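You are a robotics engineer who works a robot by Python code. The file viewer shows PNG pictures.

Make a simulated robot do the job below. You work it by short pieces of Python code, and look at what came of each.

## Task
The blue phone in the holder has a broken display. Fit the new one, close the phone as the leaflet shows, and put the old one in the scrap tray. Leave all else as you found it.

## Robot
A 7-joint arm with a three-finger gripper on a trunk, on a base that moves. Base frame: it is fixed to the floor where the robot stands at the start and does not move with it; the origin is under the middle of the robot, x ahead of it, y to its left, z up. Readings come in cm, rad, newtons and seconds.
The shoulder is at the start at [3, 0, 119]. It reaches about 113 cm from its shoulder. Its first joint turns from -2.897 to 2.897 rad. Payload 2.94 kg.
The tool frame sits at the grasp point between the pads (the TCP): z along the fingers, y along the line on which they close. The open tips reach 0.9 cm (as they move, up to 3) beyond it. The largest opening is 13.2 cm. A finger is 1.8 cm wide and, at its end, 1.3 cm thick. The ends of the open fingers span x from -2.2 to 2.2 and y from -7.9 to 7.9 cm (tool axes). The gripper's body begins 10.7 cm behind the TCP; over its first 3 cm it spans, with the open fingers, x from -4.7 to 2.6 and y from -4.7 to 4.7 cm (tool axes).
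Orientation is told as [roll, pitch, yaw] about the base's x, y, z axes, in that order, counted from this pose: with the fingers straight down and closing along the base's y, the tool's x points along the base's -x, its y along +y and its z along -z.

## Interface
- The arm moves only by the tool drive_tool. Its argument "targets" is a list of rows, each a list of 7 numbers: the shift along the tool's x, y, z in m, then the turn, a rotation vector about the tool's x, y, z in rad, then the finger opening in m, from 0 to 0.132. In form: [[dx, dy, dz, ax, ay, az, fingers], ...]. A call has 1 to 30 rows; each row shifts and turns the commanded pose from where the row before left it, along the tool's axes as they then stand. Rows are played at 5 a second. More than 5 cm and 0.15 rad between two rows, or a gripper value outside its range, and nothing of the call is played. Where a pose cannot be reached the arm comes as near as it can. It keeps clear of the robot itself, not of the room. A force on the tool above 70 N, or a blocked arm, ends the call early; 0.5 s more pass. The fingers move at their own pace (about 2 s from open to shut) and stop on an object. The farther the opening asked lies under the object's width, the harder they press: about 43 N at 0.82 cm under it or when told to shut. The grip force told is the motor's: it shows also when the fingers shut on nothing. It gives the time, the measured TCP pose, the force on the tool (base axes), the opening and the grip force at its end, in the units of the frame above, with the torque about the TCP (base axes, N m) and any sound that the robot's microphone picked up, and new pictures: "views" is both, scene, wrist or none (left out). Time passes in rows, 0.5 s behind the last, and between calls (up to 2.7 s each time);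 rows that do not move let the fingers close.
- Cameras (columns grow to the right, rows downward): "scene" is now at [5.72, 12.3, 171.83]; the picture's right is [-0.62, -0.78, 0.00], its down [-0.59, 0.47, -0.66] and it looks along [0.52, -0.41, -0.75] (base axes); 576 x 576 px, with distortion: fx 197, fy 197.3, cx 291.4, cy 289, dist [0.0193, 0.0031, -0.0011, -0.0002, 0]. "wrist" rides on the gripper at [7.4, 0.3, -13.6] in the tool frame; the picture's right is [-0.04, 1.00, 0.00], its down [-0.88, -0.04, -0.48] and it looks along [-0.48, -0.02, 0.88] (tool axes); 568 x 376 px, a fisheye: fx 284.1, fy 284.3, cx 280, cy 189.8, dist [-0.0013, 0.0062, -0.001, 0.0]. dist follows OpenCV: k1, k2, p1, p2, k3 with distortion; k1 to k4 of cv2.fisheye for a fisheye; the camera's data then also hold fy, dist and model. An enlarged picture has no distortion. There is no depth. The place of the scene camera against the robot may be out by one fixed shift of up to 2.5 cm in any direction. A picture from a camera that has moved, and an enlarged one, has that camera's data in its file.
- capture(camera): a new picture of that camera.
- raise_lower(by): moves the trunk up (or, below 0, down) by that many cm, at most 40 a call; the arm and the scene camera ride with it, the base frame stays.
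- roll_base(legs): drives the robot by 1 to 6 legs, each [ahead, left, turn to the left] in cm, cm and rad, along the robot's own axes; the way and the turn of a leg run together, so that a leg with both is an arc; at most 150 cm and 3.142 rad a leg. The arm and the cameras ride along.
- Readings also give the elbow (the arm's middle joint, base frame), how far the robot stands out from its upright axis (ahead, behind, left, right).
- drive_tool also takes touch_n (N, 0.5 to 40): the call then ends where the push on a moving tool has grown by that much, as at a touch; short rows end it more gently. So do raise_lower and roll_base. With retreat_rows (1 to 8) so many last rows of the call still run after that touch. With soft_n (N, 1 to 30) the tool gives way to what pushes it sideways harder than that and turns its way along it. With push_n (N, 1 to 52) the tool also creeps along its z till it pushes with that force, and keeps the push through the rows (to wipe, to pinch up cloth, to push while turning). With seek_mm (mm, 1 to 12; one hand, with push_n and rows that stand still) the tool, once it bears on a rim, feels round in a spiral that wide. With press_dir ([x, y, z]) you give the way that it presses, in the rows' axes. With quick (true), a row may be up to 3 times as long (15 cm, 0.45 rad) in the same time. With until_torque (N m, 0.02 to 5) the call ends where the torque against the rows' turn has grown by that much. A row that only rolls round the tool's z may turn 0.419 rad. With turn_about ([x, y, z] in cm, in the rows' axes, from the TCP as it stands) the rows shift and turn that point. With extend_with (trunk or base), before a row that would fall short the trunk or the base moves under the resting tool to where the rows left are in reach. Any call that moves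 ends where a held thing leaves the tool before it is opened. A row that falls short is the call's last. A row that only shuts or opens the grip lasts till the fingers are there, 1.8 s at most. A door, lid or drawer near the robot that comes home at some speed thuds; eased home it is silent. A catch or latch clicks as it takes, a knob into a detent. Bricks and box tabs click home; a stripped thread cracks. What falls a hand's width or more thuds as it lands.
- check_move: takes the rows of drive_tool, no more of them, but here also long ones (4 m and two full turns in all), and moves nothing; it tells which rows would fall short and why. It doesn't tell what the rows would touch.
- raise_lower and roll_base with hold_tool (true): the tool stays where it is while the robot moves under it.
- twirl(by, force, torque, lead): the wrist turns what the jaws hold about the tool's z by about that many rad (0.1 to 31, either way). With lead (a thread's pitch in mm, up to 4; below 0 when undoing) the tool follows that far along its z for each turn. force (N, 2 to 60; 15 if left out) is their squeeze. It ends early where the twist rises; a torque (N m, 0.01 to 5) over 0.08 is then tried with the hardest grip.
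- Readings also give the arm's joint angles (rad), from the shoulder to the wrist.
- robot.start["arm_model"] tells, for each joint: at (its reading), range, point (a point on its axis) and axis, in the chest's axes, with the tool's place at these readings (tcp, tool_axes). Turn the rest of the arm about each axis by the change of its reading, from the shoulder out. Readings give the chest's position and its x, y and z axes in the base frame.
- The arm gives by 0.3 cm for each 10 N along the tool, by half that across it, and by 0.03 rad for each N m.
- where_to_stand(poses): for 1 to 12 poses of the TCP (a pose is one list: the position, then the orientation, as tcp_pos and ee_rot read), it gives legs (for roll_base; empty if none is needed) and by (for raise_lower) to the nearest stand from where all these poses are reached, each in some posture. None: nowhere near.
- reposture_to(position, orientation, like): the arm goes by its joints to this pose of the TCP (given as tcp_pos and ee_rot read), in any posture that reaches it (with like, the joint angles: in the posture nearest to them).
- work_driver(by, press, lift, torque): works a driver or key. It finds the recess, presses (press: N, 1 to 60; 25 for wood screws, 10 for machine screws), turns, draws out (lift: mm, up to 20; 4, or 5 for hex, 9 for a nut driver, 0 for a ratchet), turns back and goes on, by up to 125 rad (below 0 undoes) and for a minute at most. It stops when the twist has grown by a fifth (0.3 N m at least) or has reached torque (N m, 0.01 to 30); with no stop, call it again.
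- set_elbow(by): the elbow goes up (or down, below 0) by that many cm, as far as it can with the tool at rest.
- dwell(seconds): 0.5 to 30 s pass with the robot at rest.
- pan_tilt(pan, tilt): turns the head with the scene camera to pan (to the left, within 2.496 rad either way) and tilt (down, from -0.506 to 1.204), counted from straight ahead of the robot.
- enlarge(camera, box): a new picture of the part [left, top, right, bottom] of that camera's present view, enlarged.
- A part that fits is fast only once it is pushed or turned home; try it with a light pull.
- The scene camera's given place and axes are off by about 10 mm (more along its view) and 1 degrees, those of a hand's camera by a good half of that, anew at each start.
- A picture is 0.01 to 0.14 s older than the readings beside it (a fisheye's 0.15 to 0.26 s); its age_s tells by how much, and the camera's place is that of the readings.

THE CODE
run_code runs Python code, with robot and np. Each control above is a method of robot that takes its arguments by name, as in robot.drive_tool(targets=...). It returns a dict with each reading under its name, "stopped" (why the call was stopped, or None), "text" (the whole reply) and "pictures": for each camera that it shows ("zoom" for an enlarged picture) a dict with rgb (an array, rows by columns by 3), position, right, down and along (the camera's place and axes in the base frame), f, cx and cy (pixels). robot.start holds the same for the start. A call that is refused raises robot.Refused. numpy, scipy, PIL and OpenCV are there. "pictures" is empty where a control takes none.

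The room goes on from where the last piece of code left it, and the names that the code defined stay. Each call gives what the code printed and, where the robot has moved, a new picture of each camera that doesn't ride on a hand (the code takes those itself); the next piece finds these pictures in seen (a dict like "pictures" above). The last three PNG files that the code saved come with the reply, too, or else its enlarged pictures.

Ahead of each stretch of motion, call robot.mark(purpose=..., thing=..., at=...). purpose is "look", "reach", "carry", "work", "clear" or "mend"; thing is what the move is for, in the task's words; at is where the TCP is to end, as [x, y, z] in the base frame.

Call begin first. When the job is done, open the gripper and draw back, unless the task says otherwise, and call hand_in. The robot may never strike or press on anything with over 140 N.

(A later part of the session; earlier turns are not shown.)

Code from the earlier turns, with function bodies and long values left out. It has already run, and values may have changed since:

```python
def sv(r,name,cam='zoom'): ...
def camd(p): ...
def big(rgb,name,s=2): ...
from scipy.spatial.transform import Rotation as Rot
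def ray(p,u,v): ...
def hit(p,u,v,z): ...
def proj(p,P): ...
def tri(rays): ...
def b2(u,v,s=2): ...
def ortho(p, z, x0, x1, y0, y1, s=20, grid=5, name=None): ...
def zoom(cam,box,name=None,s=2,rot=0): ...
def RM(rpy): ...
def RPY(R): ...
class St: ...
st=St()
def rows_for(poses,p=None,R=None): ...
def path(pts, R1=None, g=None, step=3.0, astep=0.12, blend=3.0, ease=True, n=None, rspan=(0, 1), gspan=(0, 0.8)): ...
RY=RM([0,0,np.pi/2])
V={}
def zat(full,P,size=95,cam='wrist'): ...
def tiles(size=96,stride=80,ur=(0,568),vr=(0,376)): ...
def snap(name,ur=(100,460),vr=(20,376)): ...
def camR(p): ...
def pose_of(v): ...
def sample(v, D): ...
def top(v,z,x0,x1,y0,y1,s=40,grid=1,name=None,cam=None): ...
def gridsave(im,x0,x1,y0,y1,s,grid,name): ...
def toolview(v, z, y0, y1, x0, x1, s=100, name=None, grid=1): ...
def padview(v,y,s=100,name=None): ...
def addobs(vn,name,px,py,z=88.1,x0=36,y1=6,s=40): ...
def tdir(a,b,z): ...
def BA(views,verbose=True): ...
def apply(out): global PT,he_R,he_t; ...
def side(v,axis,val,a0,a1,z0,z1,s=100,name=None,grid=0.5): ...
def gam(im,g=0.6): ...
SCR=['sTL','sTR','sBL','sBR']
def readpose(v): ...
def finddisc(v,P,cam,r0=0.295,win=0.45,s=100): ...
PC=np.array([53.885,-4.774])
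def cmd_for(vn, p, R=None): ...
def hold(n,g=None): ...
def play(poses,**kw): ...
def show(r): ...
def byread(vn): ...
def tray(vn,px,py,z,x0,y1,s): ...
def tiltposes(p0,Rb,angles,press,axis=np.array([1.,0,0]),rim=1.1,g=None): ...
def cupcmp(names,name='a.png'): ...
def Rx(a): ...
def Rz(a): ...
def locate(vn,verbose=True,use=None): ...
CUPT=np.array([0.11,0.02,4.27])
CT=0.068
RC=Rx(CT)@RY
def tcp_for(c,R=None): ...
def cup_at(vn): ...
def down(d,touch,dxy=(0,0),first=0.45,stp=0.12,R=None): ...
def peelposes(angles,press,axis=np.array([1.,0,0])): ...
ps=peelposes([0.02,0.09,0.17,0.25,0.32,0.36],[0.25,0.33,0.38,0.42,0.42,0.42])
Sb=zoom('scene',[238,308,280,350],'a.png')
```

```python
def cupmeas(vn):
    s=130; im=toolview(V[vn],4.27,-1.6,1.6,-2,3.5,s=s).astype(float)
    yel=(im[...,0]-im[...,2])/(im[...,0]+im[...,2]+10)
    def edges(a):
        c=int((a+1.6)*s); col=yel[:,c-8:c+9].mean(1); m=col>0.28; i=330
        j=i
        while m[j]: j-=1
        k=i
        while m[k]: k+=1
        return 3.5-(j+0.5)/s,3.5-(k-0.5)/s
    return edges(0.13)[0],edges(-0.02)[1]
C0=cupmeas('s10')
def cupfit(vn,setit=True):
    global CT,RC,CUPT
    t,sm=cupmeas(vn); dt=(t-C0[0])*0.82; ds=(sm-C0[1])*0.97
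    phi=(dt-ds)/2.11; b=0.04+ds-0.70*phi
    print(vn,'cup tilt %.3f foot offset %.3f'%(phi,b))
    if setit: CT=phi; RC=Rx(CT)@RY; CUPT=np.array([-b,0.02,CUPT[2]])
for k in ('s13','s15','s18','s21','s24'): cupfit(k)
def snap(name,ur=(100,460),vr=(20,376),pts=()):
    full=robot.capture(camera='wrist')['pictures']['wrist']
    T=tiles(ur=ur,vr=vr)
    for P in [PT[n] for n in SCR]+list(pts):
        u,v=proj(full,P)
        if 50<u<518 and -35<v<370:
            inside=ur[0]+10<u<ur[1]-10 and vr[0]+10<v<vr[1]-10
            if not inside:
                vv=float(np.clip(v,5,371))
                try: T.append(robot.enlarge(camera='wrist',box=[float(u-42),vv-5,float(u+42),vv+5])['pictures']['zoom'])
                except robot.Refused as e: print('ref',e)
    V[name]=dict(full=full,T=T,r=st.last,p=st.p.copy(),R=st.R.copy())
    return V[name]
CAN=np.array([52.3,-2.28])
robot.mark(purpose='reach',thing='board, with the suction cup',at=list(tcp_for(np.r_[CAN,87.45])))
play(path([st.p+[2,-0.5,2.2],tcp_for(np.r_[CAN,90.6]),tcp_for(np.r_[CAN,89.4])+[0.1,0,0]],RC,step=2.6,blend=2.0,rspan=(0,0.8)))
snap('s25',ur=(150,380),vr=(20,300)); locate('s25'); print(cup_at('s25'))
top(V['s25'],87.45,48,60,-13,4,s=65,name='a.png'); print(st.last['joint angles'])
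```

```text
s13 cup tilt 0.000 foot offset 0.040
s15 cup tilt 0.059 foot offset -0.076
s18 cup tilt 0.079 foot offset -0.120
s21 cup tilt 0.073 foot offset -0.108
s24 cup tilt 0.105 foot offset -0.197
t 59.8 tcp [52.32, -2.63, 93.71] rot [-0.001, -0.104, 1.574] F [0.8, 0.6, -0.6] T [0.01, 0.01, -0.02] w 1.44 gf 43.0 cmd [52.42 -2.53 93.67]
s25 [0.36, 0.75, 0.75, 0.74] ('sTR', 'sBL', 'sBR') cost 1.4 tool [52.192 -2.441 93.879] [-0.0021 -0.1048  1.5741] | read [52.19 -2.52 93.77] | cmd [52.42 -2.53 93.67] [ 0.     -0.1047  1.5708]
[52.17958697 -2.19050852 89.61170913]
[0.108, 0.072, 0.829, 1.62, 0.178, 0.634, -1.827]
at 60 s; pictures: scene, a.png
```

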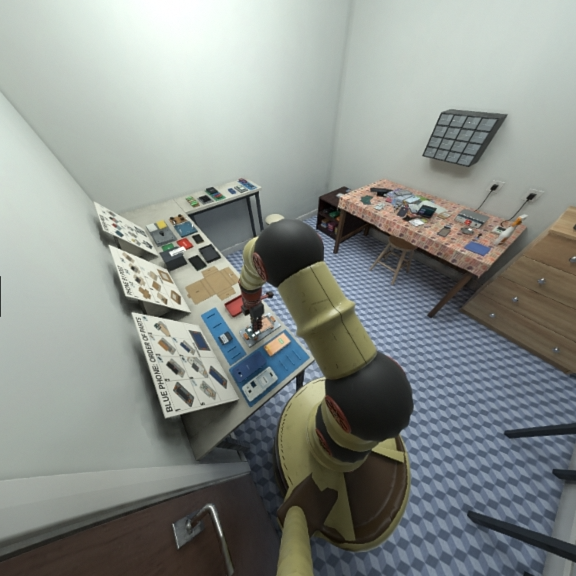

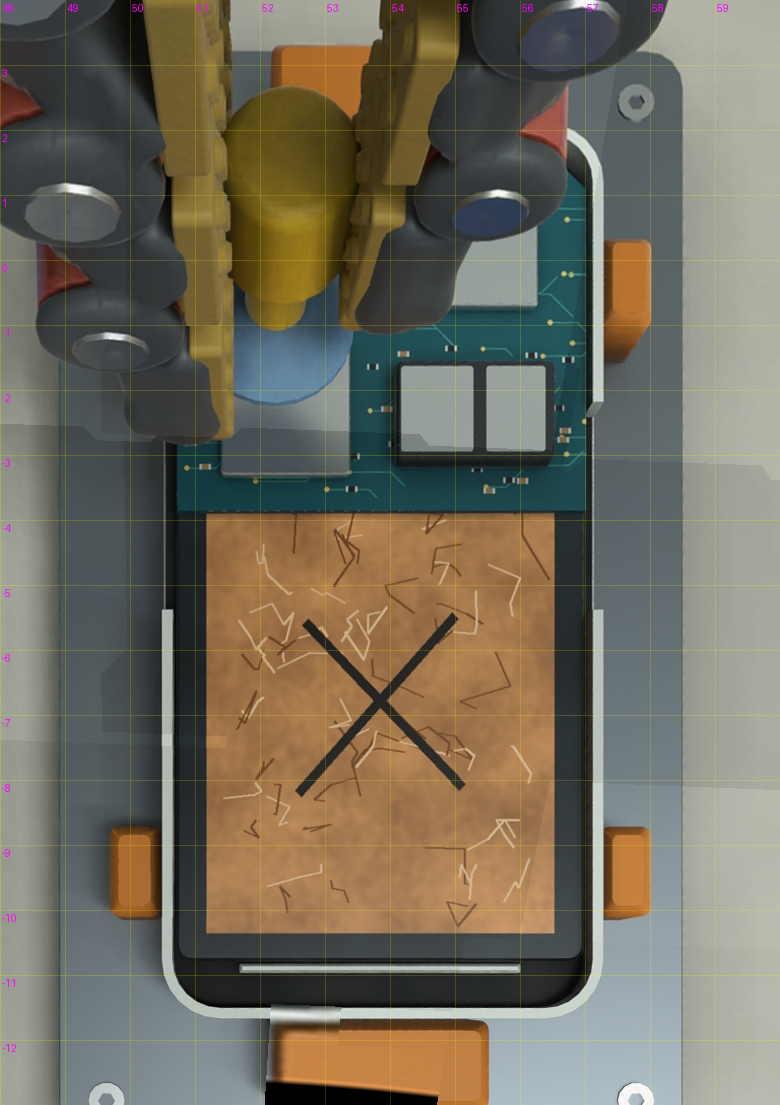

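```python
CAN=np.array([52.39,-2.3])
robot.mark(purpose='work',thing='board: press the cup on and lift it out',at=list(tcp_for(np.r_[CAN,89.4])))
c=cup_at('s25')
r=down(2.65,8,dxy=CAN-c[:2],first=1.7)
snap('s26',ur=(130,380),vr=(20,300)); locate('s26'); print(cup_at('s26'))
top(V['s26'],87.3,49,59,-6,4,s=90,name='c.png');
r=play(path([st.p+[0,0,2.0]],n=8,ease=False),touch_n=20)
snap('s27',ur=(130,380),vr=(20,300)); locate('s27')
big(V['s27']['full']['rgb'],'a.png'); zoom('scene',[236,304,284,352],'b.png');
```

```text
t 62.3 tcp [52.61, -2.64, 91.71] rot [0.001, -0.104, 1.574] F [-0.9, 0.3, 2.9] T [0.01, 0.04, 0.03] w 1.44 gf 43.6 cmd [52.63 -2.64 91.71]
    stopped in row 8: the force on the tool changed by as much as was asked; the commanded pose now lies on the row's line, as far along as the tool got
s26 [0.23, 0.37, 0.74, 0.74] ('sBL', 'sBR') cost 0.8 tool [52.521 -2.55  91.729] [ 9.0000e-04 -1.0520e-01  1.5743e+00] | read [52.55 -2.61 91.72] | cmd [52.63 -2.64 91.71] [ 0.     -0.1047  1.5708]
[52.4959484  -2.2984901  87.46177502]
t 64.3 tcp [52.66, -2.56, 93.67] rot [0.001, -0.104, 1.574] F [0.3, 0.8, -0.7] T [-0.03, -0.01, -0.03] w 1.44 gf 42.6 cmd [52.63 -2.64 93.71]
s27 [0.34, 0.55, 0.77, 0.76] ('sTR', 'sBL', 'sBR') cost 1.4 tool [52.572 -2.502 93.654] [-2.0000e-04 -1.0510e-01  1.5736e+00] | read [52.58 -2.55 93.71] | cmd [52.63 -2.64 93.71] [ 0.     -0.1047  1.5708]
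12.03 times;;
at 64 s; pictures: scene, c.png, a.png, b.png
```

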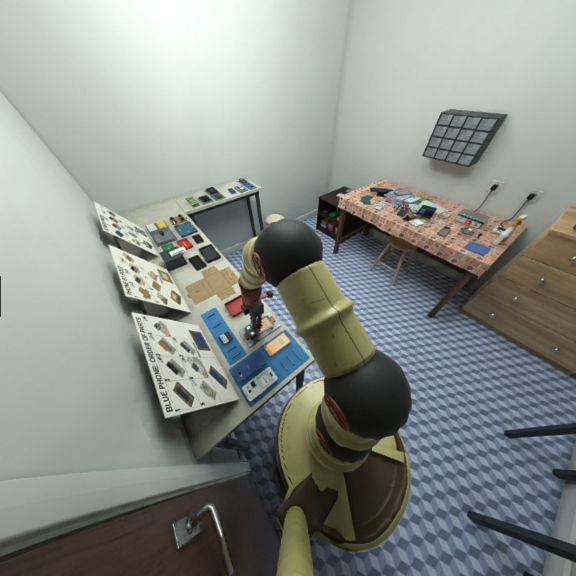

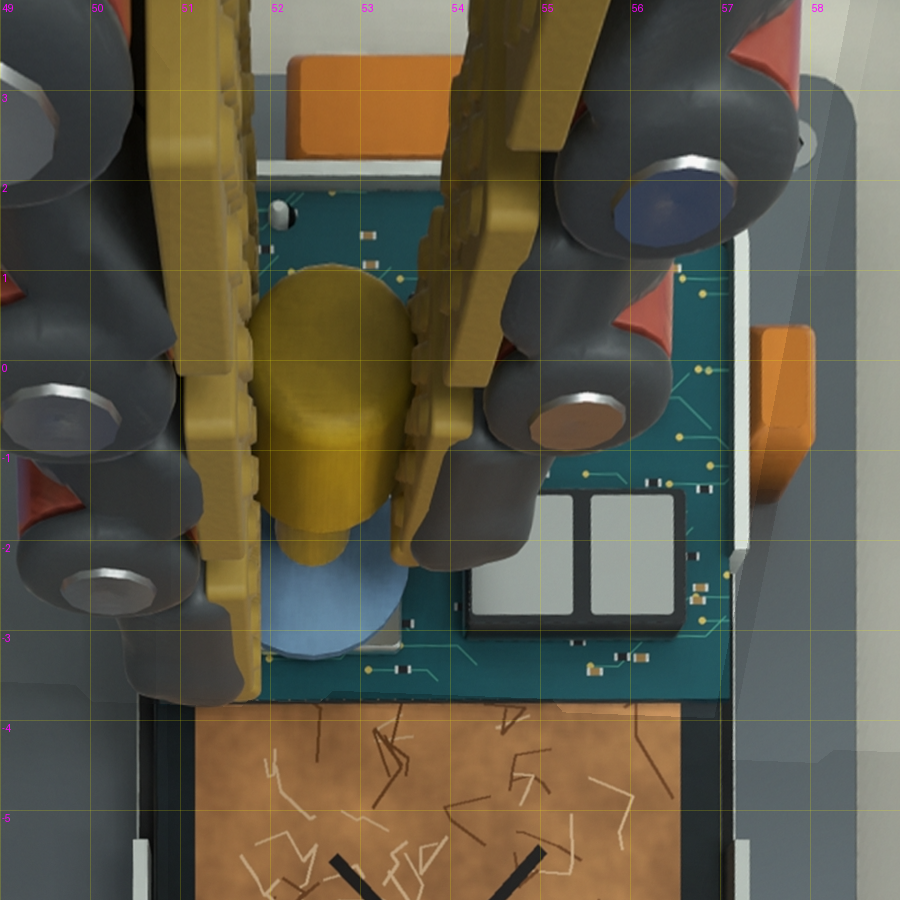

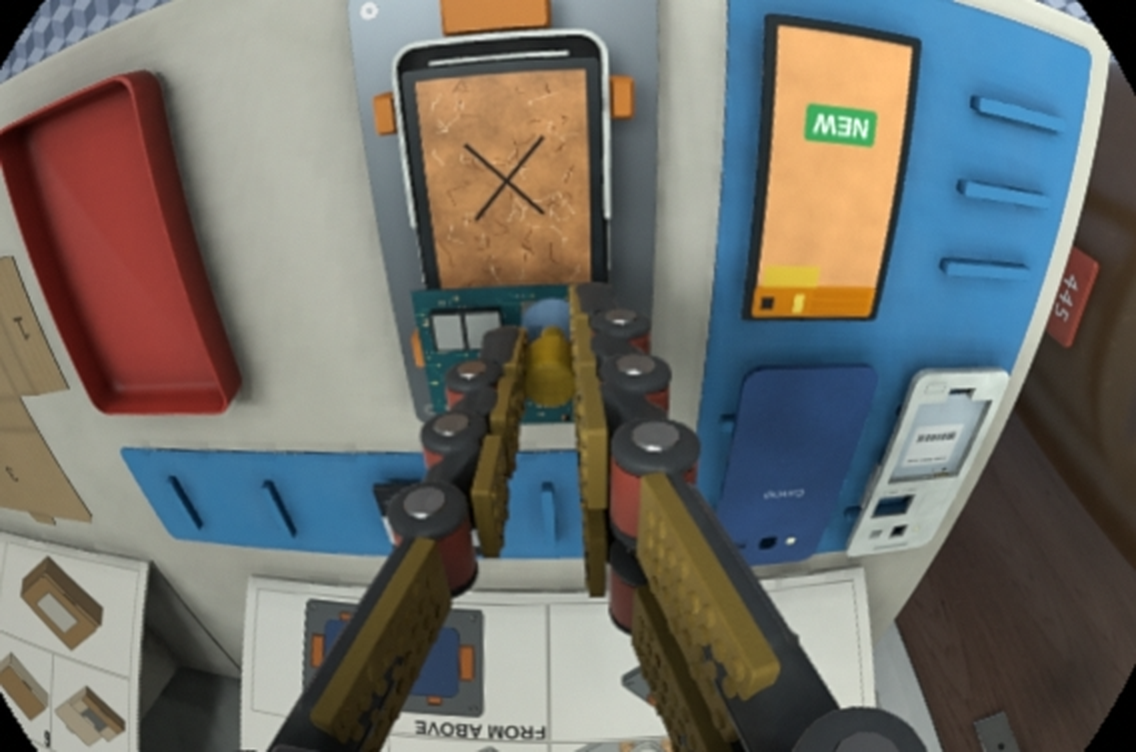

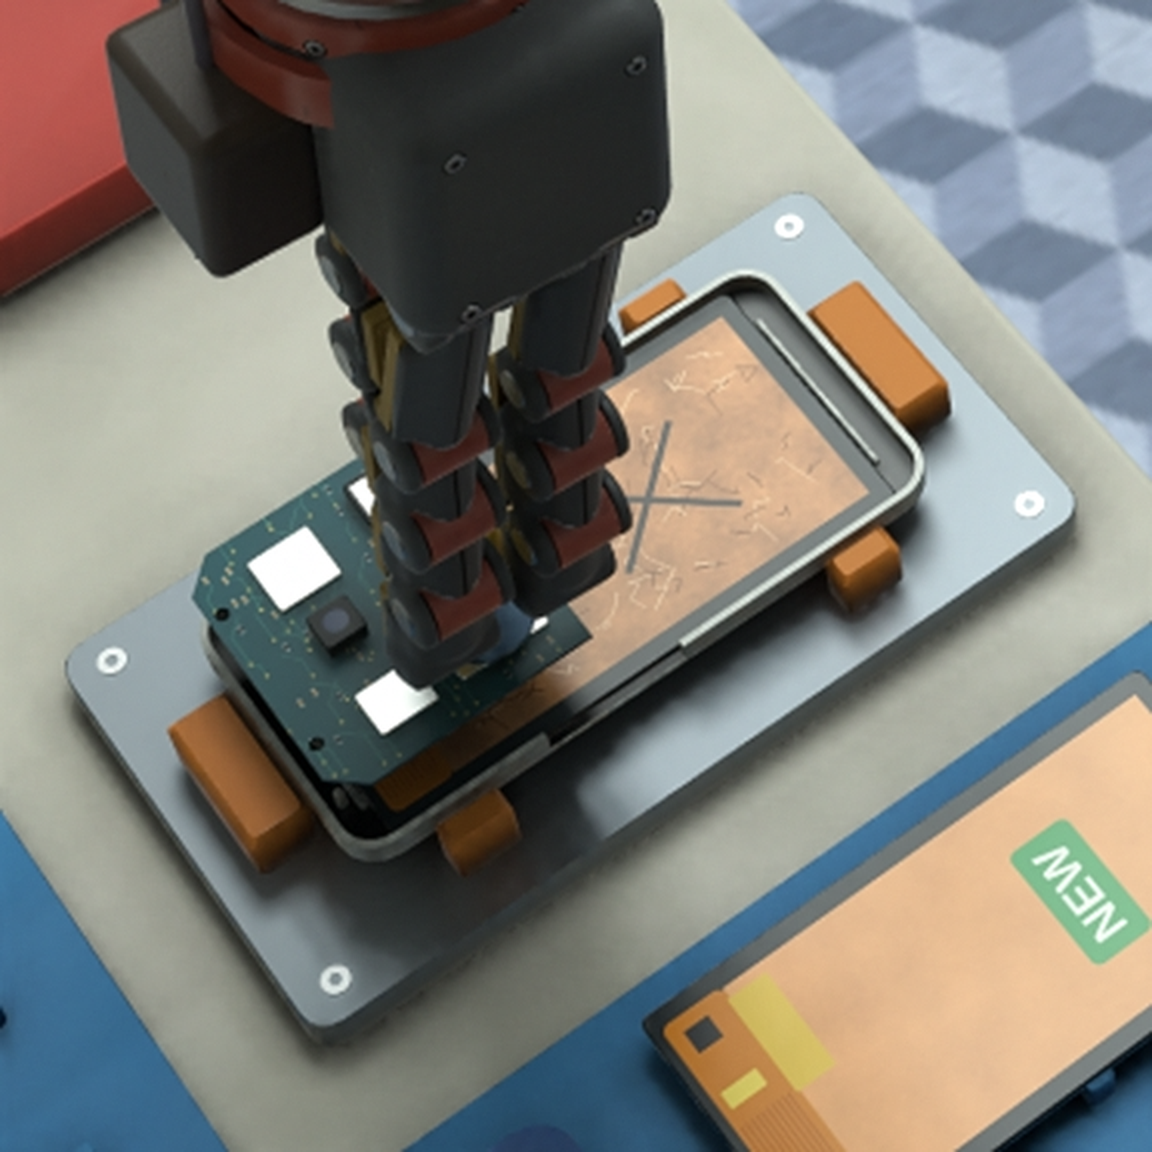

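```python
BDM=np.array([50.15,9.6])
robot.mark(purpose='carry',thing='board to the mat',at=list(tcp_for(np.r_[BDM,86.26])))
play(path([tcp_for(np.r_[BDM,89.6])+[0.1,-0.1,0],tcp_for(np.r_[BDM,86.85])+[0.1,-0.1,0]],RC,step=2.2,blend=2.5))
r=down(1.2,4,first=0.3)
snap('s28',ur=(130,380),vr=(60,300)); locate('s28'); print(cup_at('s28'))
top(V['s28'],86.1,45,59,3,17,s=60,name='a.png'); zoom('scene',[208,320,256,368],'b.png');
```

```text
t 66.3 tcp [50.22, 9.27, 91.13] rot [0.001, -0.104, 1.574] F [0.1, 0.3, -0.4] T [0.02, 0.01, -0.03] w 1.44 gf 42.8 cmd [50.27  9.25 91.12]
t 67.8 tcp [50.14, 9.43, 90.34] rot [0.001, -0.104, 1.574] F [-1.0, 0.5, 2.3] T [0.02, 0.0, 0.01] w 1.44 gf 42.8 cmd [50.27  9.25 90.34]
    stopped in row 5: the force on the tool changed by as much as was asked; the commanded pose now lies on the row's line, as far along as the tool got
s28 [0.28, 0.54, -0.0, -0.0] ('sTR',) cost 0.2 tool [50.155  9.406 90.44 ] [-5.0000e-04 -1.0240e-01  1.5754e+00] | read [50.1   9.42 90.41] | cmd [50.27  9.25 90.34] [ 0.     -0.1047  1.5708]
[50.13642967  9.64572989 86.17212971]
12.05 times;;
at 68 s; pictures: scene, a.png, b.png
```

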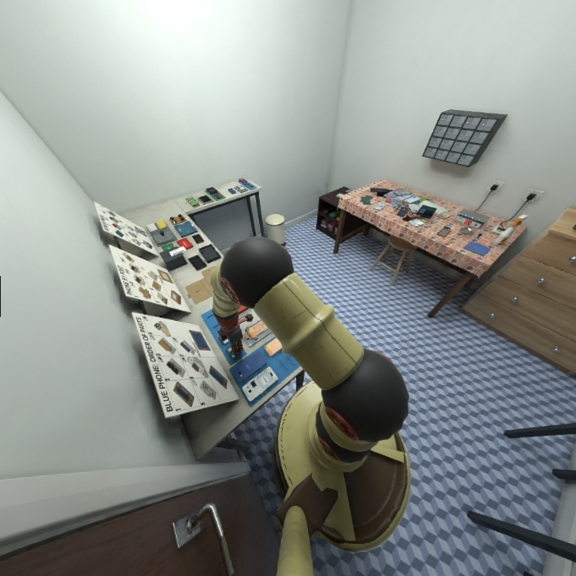

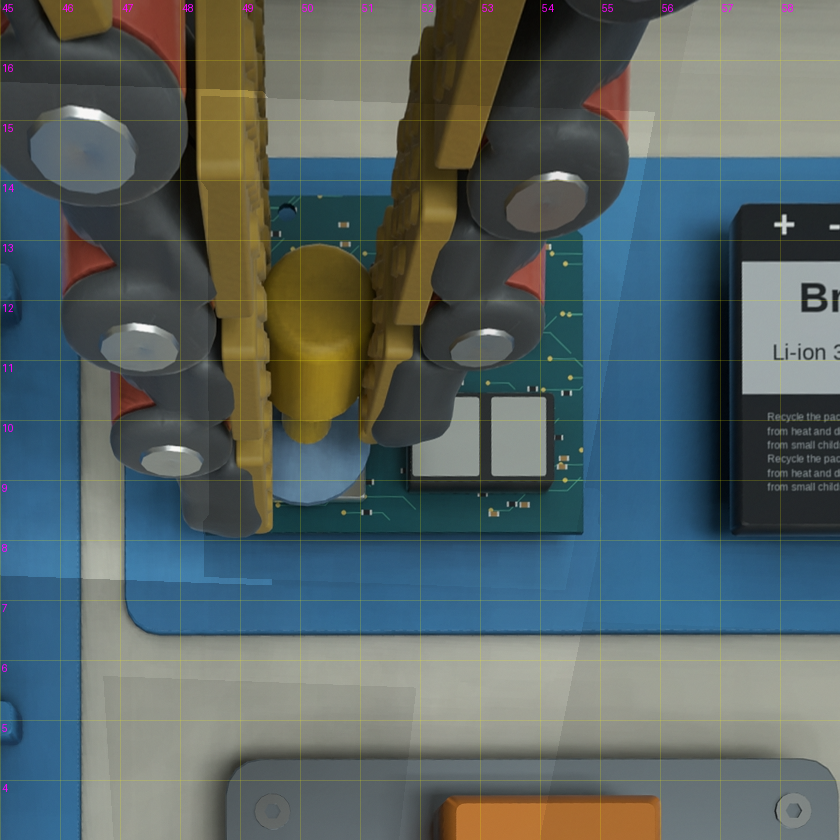

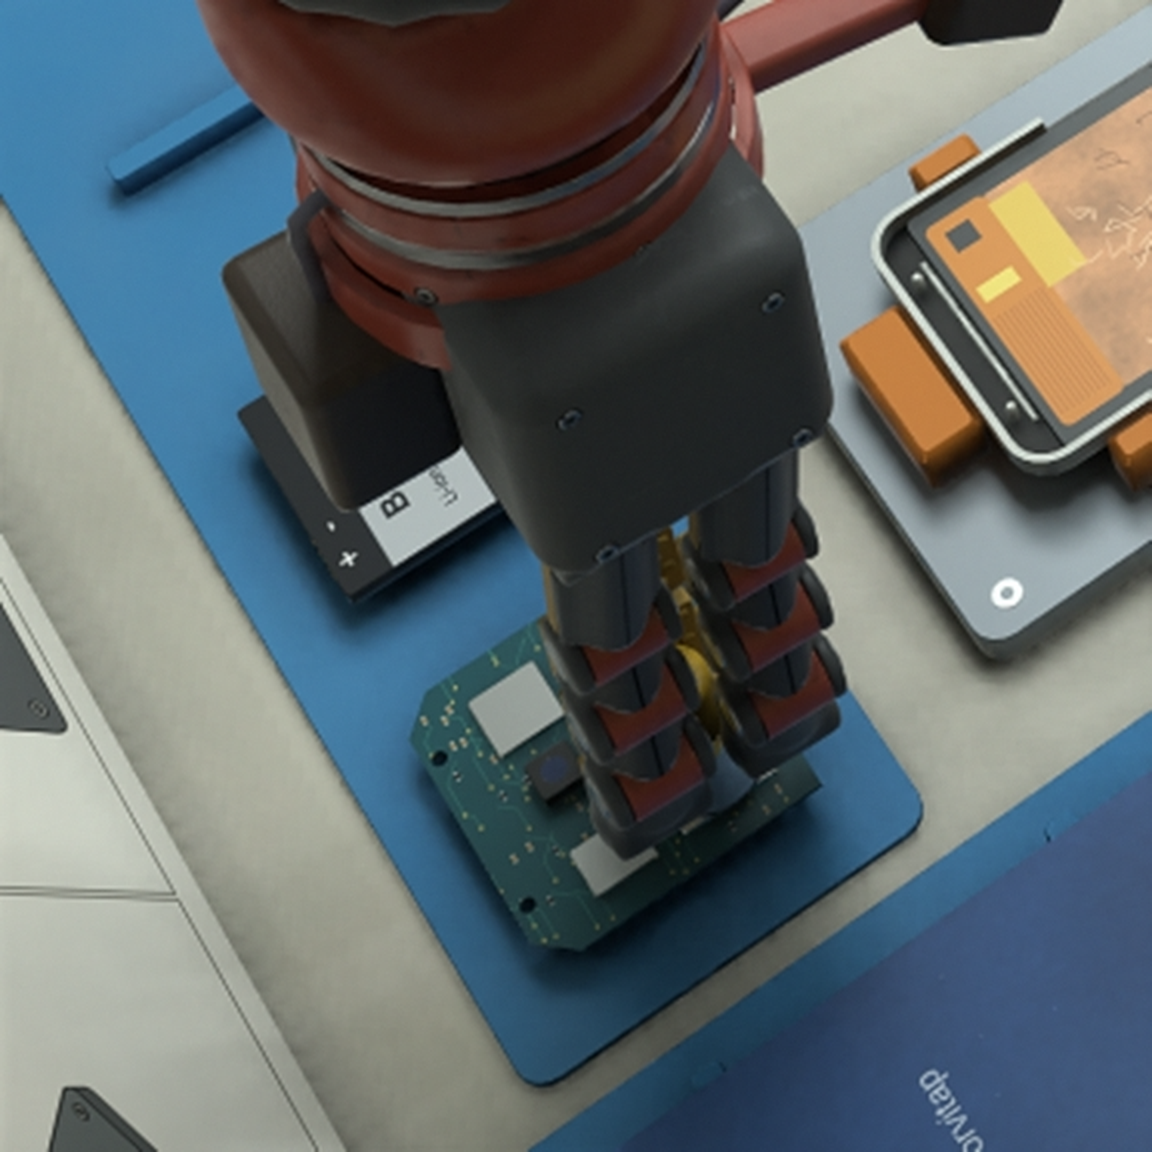

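```python
o,d=ray(robot.start['pictures']['scene'],164.5,417.5); LT=o+d*(32.5-o[0])/d[0]; print('leaflet top',LT)
ps=peelposes([0.02,0.10,0.19,0.28,0.36,0.41],[0.25,0.33,0.38,0.42,0.42,0.42],axis=np.array([-1.,0,0]))
p,R,_=ps[-1]; worst=99
for q in ([-4.7,0,-10.7],[-7.5,0,-13],[-7.5,0,-18],[-7,0,-27]):
    w=p+R@np.array(q); yl=17.3+(LT[1]+1.3-17.3)*(w[2]-85.2)/(LT[2]-2-85.2); worst=min(worst,yl-w[1]); print(w.round(1),round(yl,1))
print(robot.check_move(targets=rows_for(ps))['text'])
if worst>3:
    robot.mark(purpose='work',thing='peel the suction cup off the board',at=list(ps[-1][0]))
    play(ps)
    snap('s29',ur=(170,380),vr=(20,300)); locate('s29')
    top(V['s29'],86.1,45,59,-2,17,s=50,name='a.png'); cupfit('s29',False)
```

```text
leaflet top [ 32.5         31.68246047 112.66012381]
[50.3 18.8 98.9] 25.7
[ 50.3  22.1 100.2] 26.6
[ 50.3  23.6 105. ] 29.5
[ 50.3  25.9 113.8] 34.9
every row is in reach
t 69.3 tcp [50.24, 11.36, 90.38] rot [-0.004, 0.312, 1.575] F [0.4, -0.7, 5.5] T [-0.15, -0.06, -0.01] w 1.44 gf 42.9 cmd [50.27 11.06 90.1 ]
s29 [0.84, 0.81, -0.0, -0.0] ('sTL', 'sTR') cost 1.7 tool [50.18  11.266 90.304] [-0.0036  0.3105  1.5731] | read [50.18 11.32 90.46] | cmd [50.27 11.06 90.1 ] [-0.      0.3053  1.5708]
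s29 cup tilt 0.092 foot offset -0.173
at 69 s; pictures: scene, a.png
```

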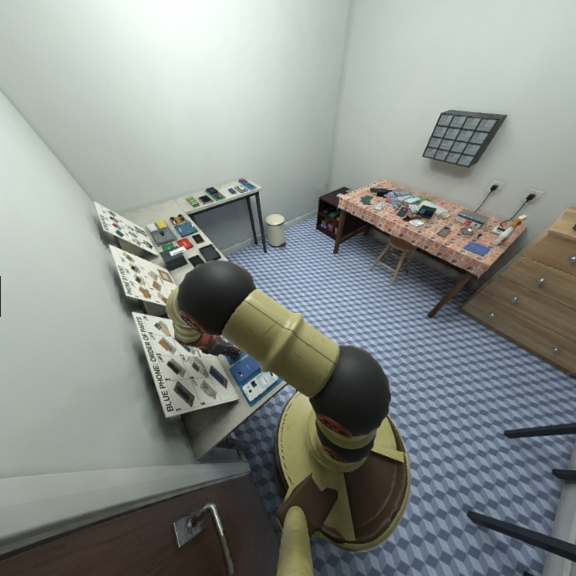

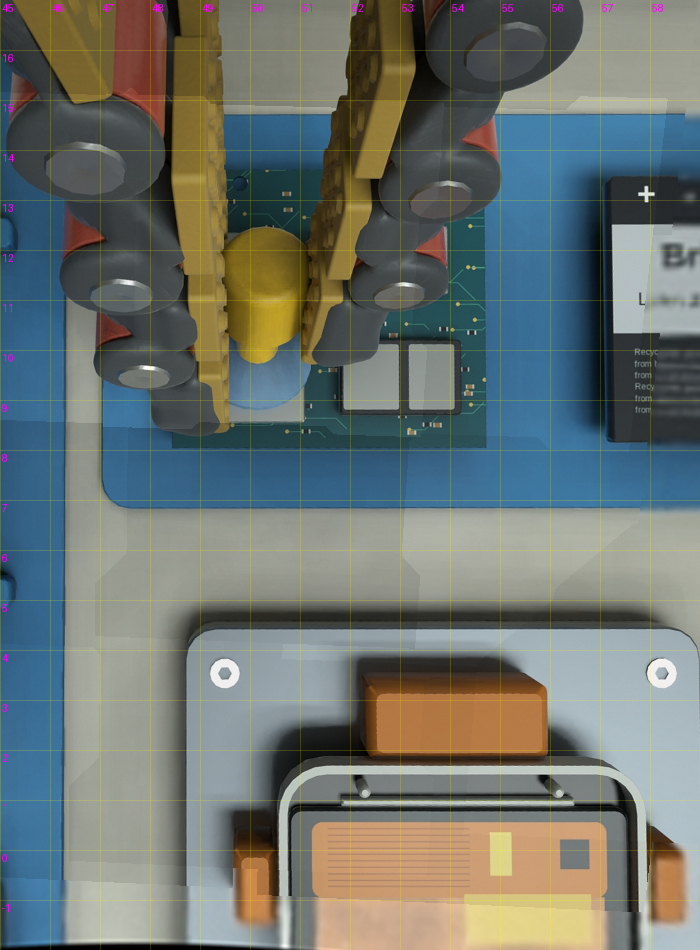

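```python
cupfit('s29')
robot.mark(purpose='reach',thing='old display, with the suction cup',at=list(tcp_for(np.r_[PC,87.2])))
play(path([st.p+[0,0,4.2],tcp_for(np.r_[PC,90.4])+[0.1,-0.1,0],tcp_for(np.r_[PC,87.9])+[0.1,-0.1,0]],RC,step=2.4,blend=2.0,rspan=(0.08,0.8)))
snap('s30',ur=(150,380),vr=(20,300)); locate('s30'); cupfit('s30'); print(cup_at('s30'))
top(V['s30'],87.2,48,60,-13,4,s=65,name='a.png'); big(V['s30']['full']['rgb'],'b.png')
top(V['s29'],87.2,49,59,-2,4,s=110,name='c.png');
```

```text
s29 cup tilt 0.092 foot offset -0.173
t 72.2 tcp [53.93, -5.01, 92.25] rot [-0.003, -0.083, 1.574] F [0.1, 0.1, -0.3] T [0.03, 0.0, 0.01] w 1.44 gf 42.1 cmd [54.   -5.09 92.17]
s30 [0.35, 0.18, 0.62, 0.77] ('sBL', 'sBR') cost 0.4 tool [53.905 -5.026 92.241] [-0.0022 -0.0839  1.5718] | read [53.85 -5.07 92.29] | cmd [54.   -5.09 92.17] [ 0.     -0.0917  1.5708]
s30 cup tilt 0.363 foot offset -0.356
[53.89406472 -5.02268581 87.95621509]
at 72 s; pictures: scene, a.png, b.png, c.png
```

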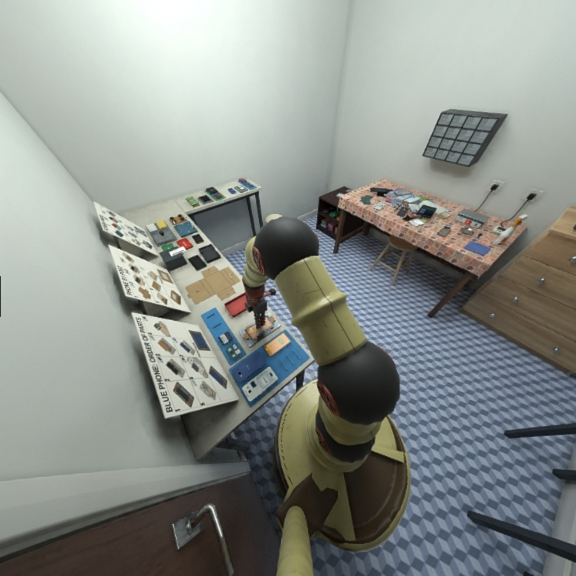

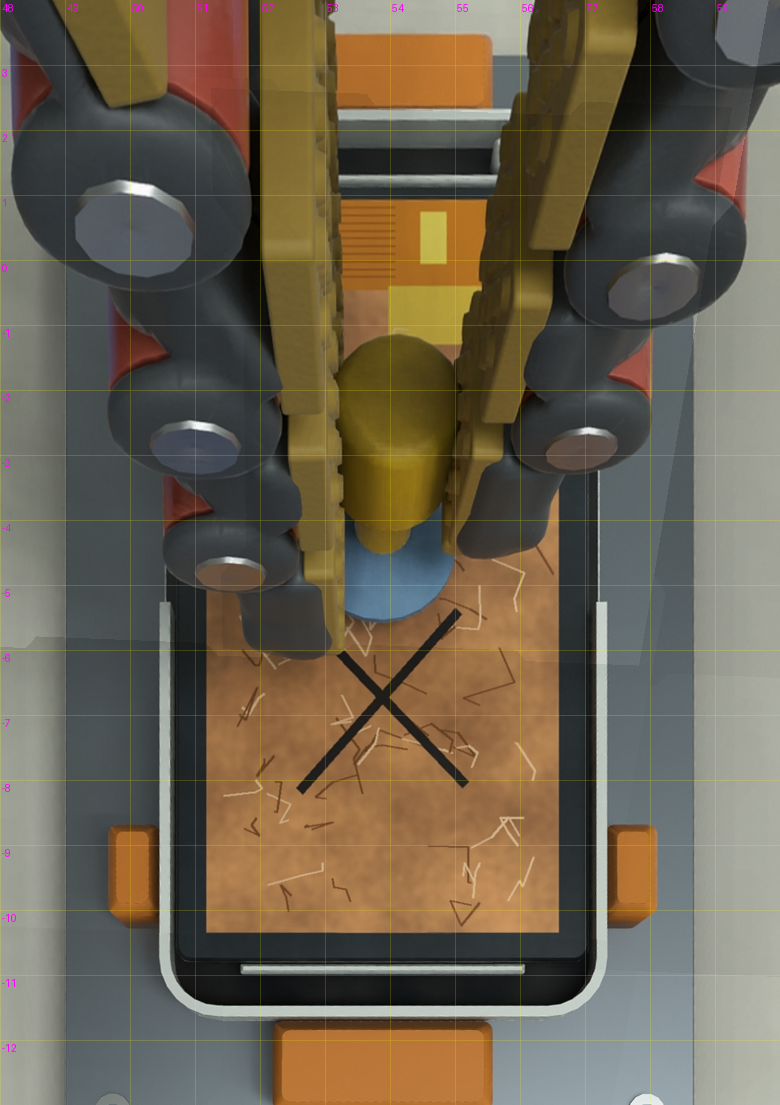

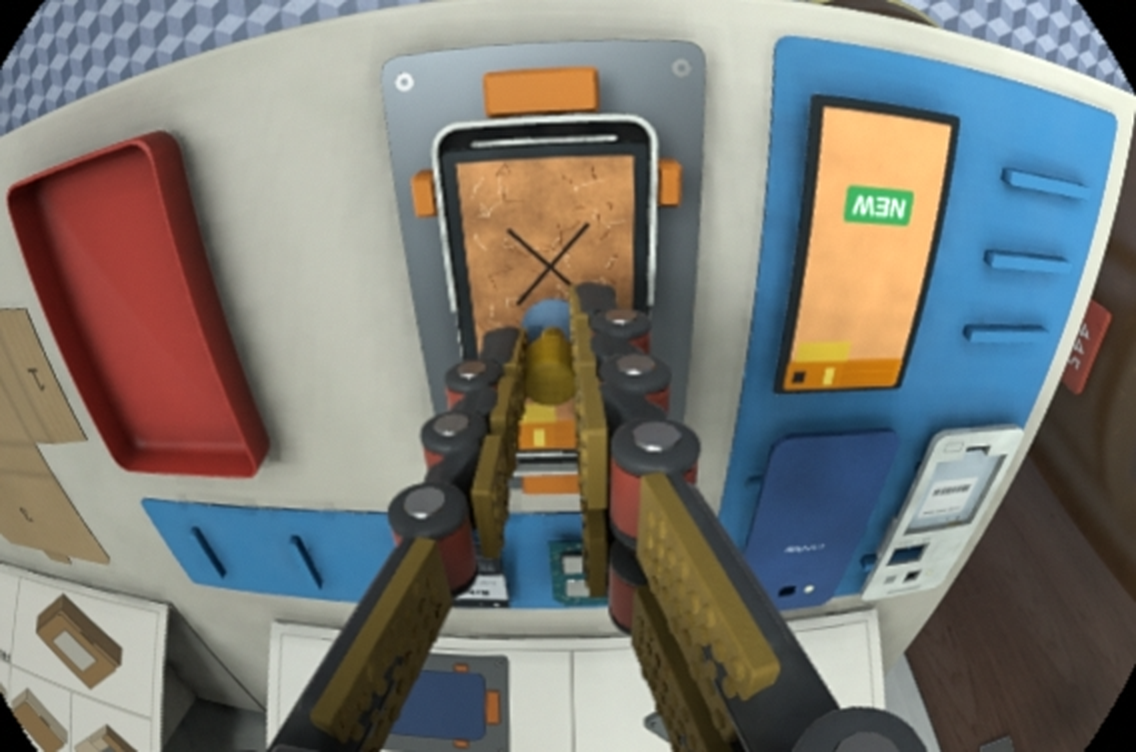

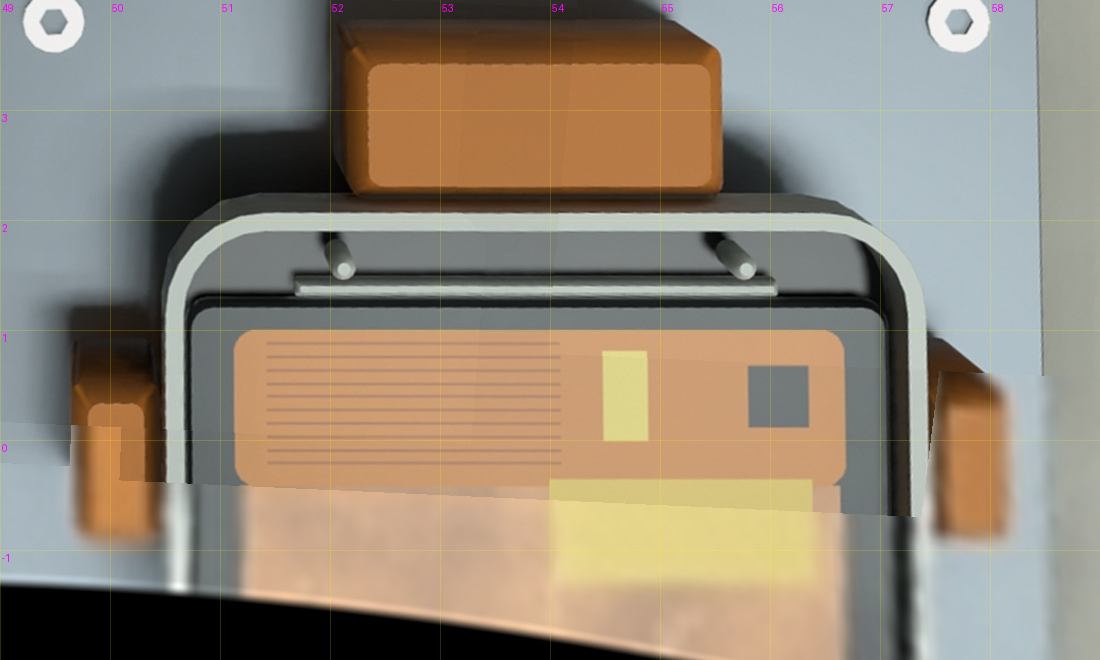

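```python
cupfit('s29'); c=cup_at('s30'); print(c)
robot.mark(purpose='work',thing='old display: press the cup on and lift it out',at=list(tcp_for(np.r_[PC,89.2])))
r=down(1.3,7,first=0.4)
snap('s31',ur=(150,380),vr=(20,300)); locate('s31'); print(cup_at('s31'))
r=play(path([st.p+[0,0,2.0]],n=7,ease=False),touch_n=20)
snap('s32',ur=(150,380),vr=(20,300)); locate('s32')
big(V['s32']['full']['rgb'],'a.png'); 
a=top(V['s2'],87.1,65,81,-16,6,s=35,name='b.png'); b=top(V['s1'],87.1,65,81,-16,6,s=35,name='c.png')
```

```text
s29 cup tilt 0.092 foot offset -0.173
[53.89387663 -4.84074559 87.97151154]
t 74.5 tcp [54.03, -4.97, 91.42] rot [0.006, -0.089, 1.573] F [-0.4, -0.6, 1.3] T [-0.01, -0.01, 0.04] w 1.44 gf 43.1 cmd [54.   -5.09 91.42]
    stopped in row 9: the force on the tool changed by as much as was asked; the commanded pose now lies on the row's line, as far along as the tool got
s31 [0.32, 0.17, 0.58, 0.75] ('sBL', 'sBR') cost 0.6 tool [53.878 -5.017 91.473] [ 0.0043 -0.089   1.5715] | read [53.94 -4.96 91.45] | cmd [54.   -5.09 91.42] [ 0.     -0.0917  1.5708]
[53.83933359 -4.81024166 87.20416901]
t 76.3 tcp [53.92, -4.93, 93.69] rot [0.004, -0.088, 1.572] F [-0.1, -1.0, -0.4] T [0.01, 0.01, -0.04] w 1.44 gf 43.2 cmd [54.   -5.09 93.42]
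s32 [0.3, 0.24, 0.64, 0.77] ('sBL', 'sBR') cost 0.8 tool [53.879 -4.926 93.528] [ 0.0039 -0.0903  1.5715] | read [53.91 -4.91 93.64] | cmd [54.   -5.09 93.42] [ 0.     -0.0917  1.5708]
at 76 s; pictures: scene, a.png, b.png, c.png
```

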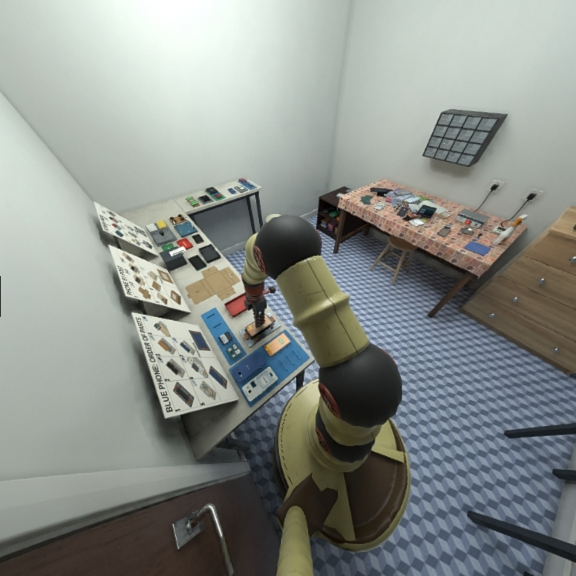

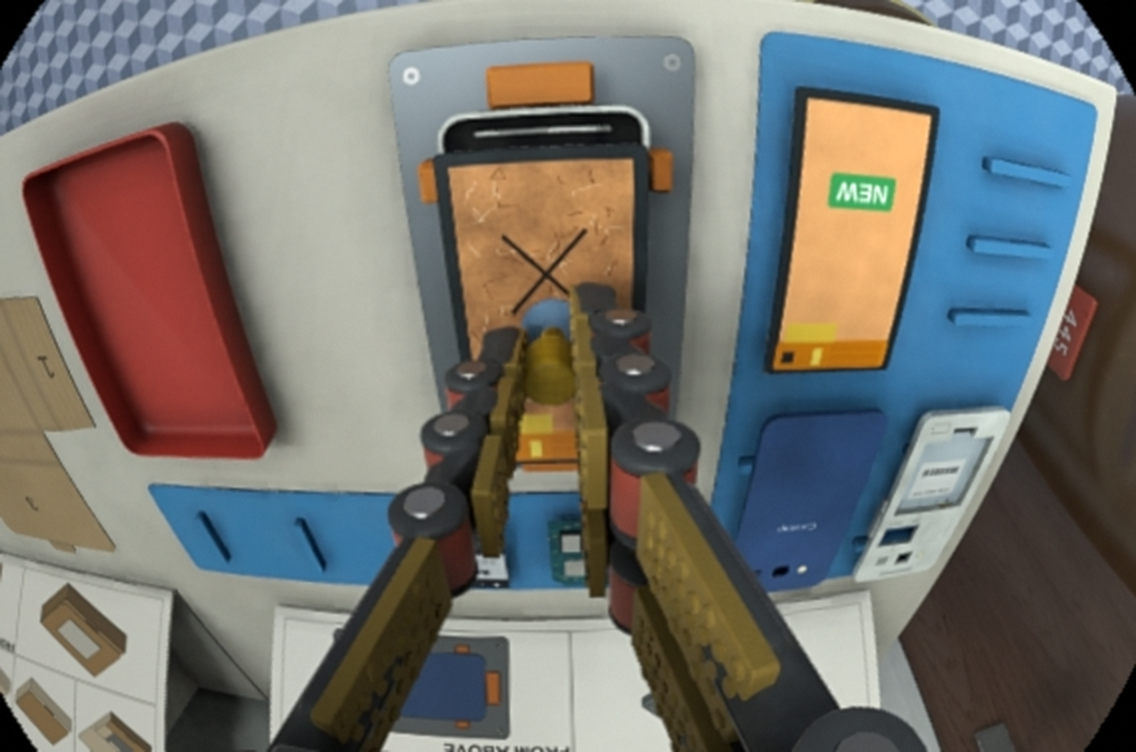

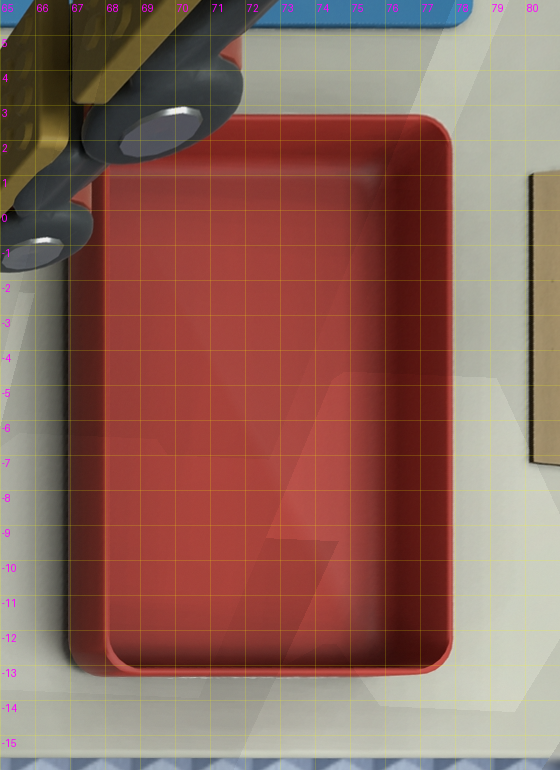

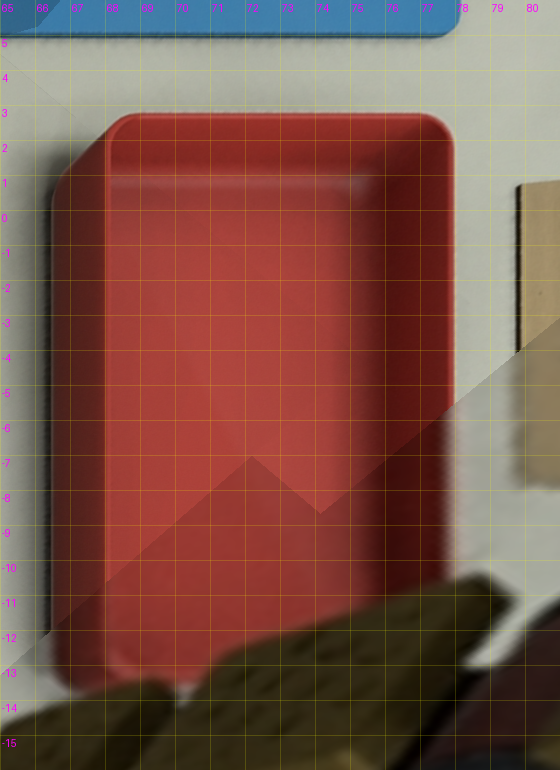

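```python
TR=np.array([72.9,-5.28])
robot.mark(purpose='carry',thing='old display to the scrap tray',at=list(tcp_for(np.r_[TR,85.5])))
play(path([st.p+[2,0,0.6],tcp_for(np.r_[TR,90.0])+[0.1,-0.1,0],tcp_for(np.r_[TR,86.1])+[0.1,-0.1,0]],RC,step=2.2,blend=2.0))
r=down(1.3,4,first=0.3)
snap('s33',ur=(200,360),vr=(60,260)); byread('s33'); print(cup_at('s33'))
big(V['s33']['full']['rgb'],'a.png')
if r['stopped'] and cup_at('s33')[2]<85.9:
    ps=peelposes([0.02,0.11,0.21,0.31,0.38],[0.22,0.28,0.32,0.34,0.34],axis=np.array([-1.,0,0]))
    robot.mark(purpose='work',thing='peel the suction cup off the old display',at=list(ps[-1][0]))
    play(ps)
    snap('s34',ur=(170,380),vr=(60,300)); byread('s34')
    top(V['s34'],85.5,65,81,-15,5,s=45,name='b.png'); cupcmp(['s10','s29','s34'],'c.png')
```

```text
t 79.2 tcp [72.87, -5.38, 90.44] rot [0.0, -0.09, 1.572] F [-0.3, -0.2, -0.6] T [0.0, 0.01, 0.03] w 1.44 gf 43.0 cmd [73.02 -5.6  90.37]
t 81.0 tcp [73.02, -5.37, 89.84] rot [0.002, -0.09, 1.572] F [0.3, -0.3, 0.1] T [-0.03, 0.0, 0.02] w 1.44 gf 43.0 cmd [73.02 -5.6  89.84]
    stopped in row 6: the force on the tool changed by as much as was asked; the commanded pose now lies on the row's line, as far along as the tool got
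s33 read [72.928 -5.445 89.893] [-1.5000e-03 -8.9500e-02  1.5724e+00]
[72.9139915  -5.23544662 85.62432787]
t 82.5 tcp [73.06, -3.84, 90.05] rot [-0.002, 0.29, 1.572] F [0.4, 0.5, 2.7] T [0.01, -0.02, 0.01] w 1.44 gf 43.0 cmd [73.02 -3.92 89.68]
s34 read [72.94  -3.853 90.061] [-2.0000e-04  2.9230e-01  1.5714e+00]
at 82 s; pictures: scene, a.png, b.png, c.png
```

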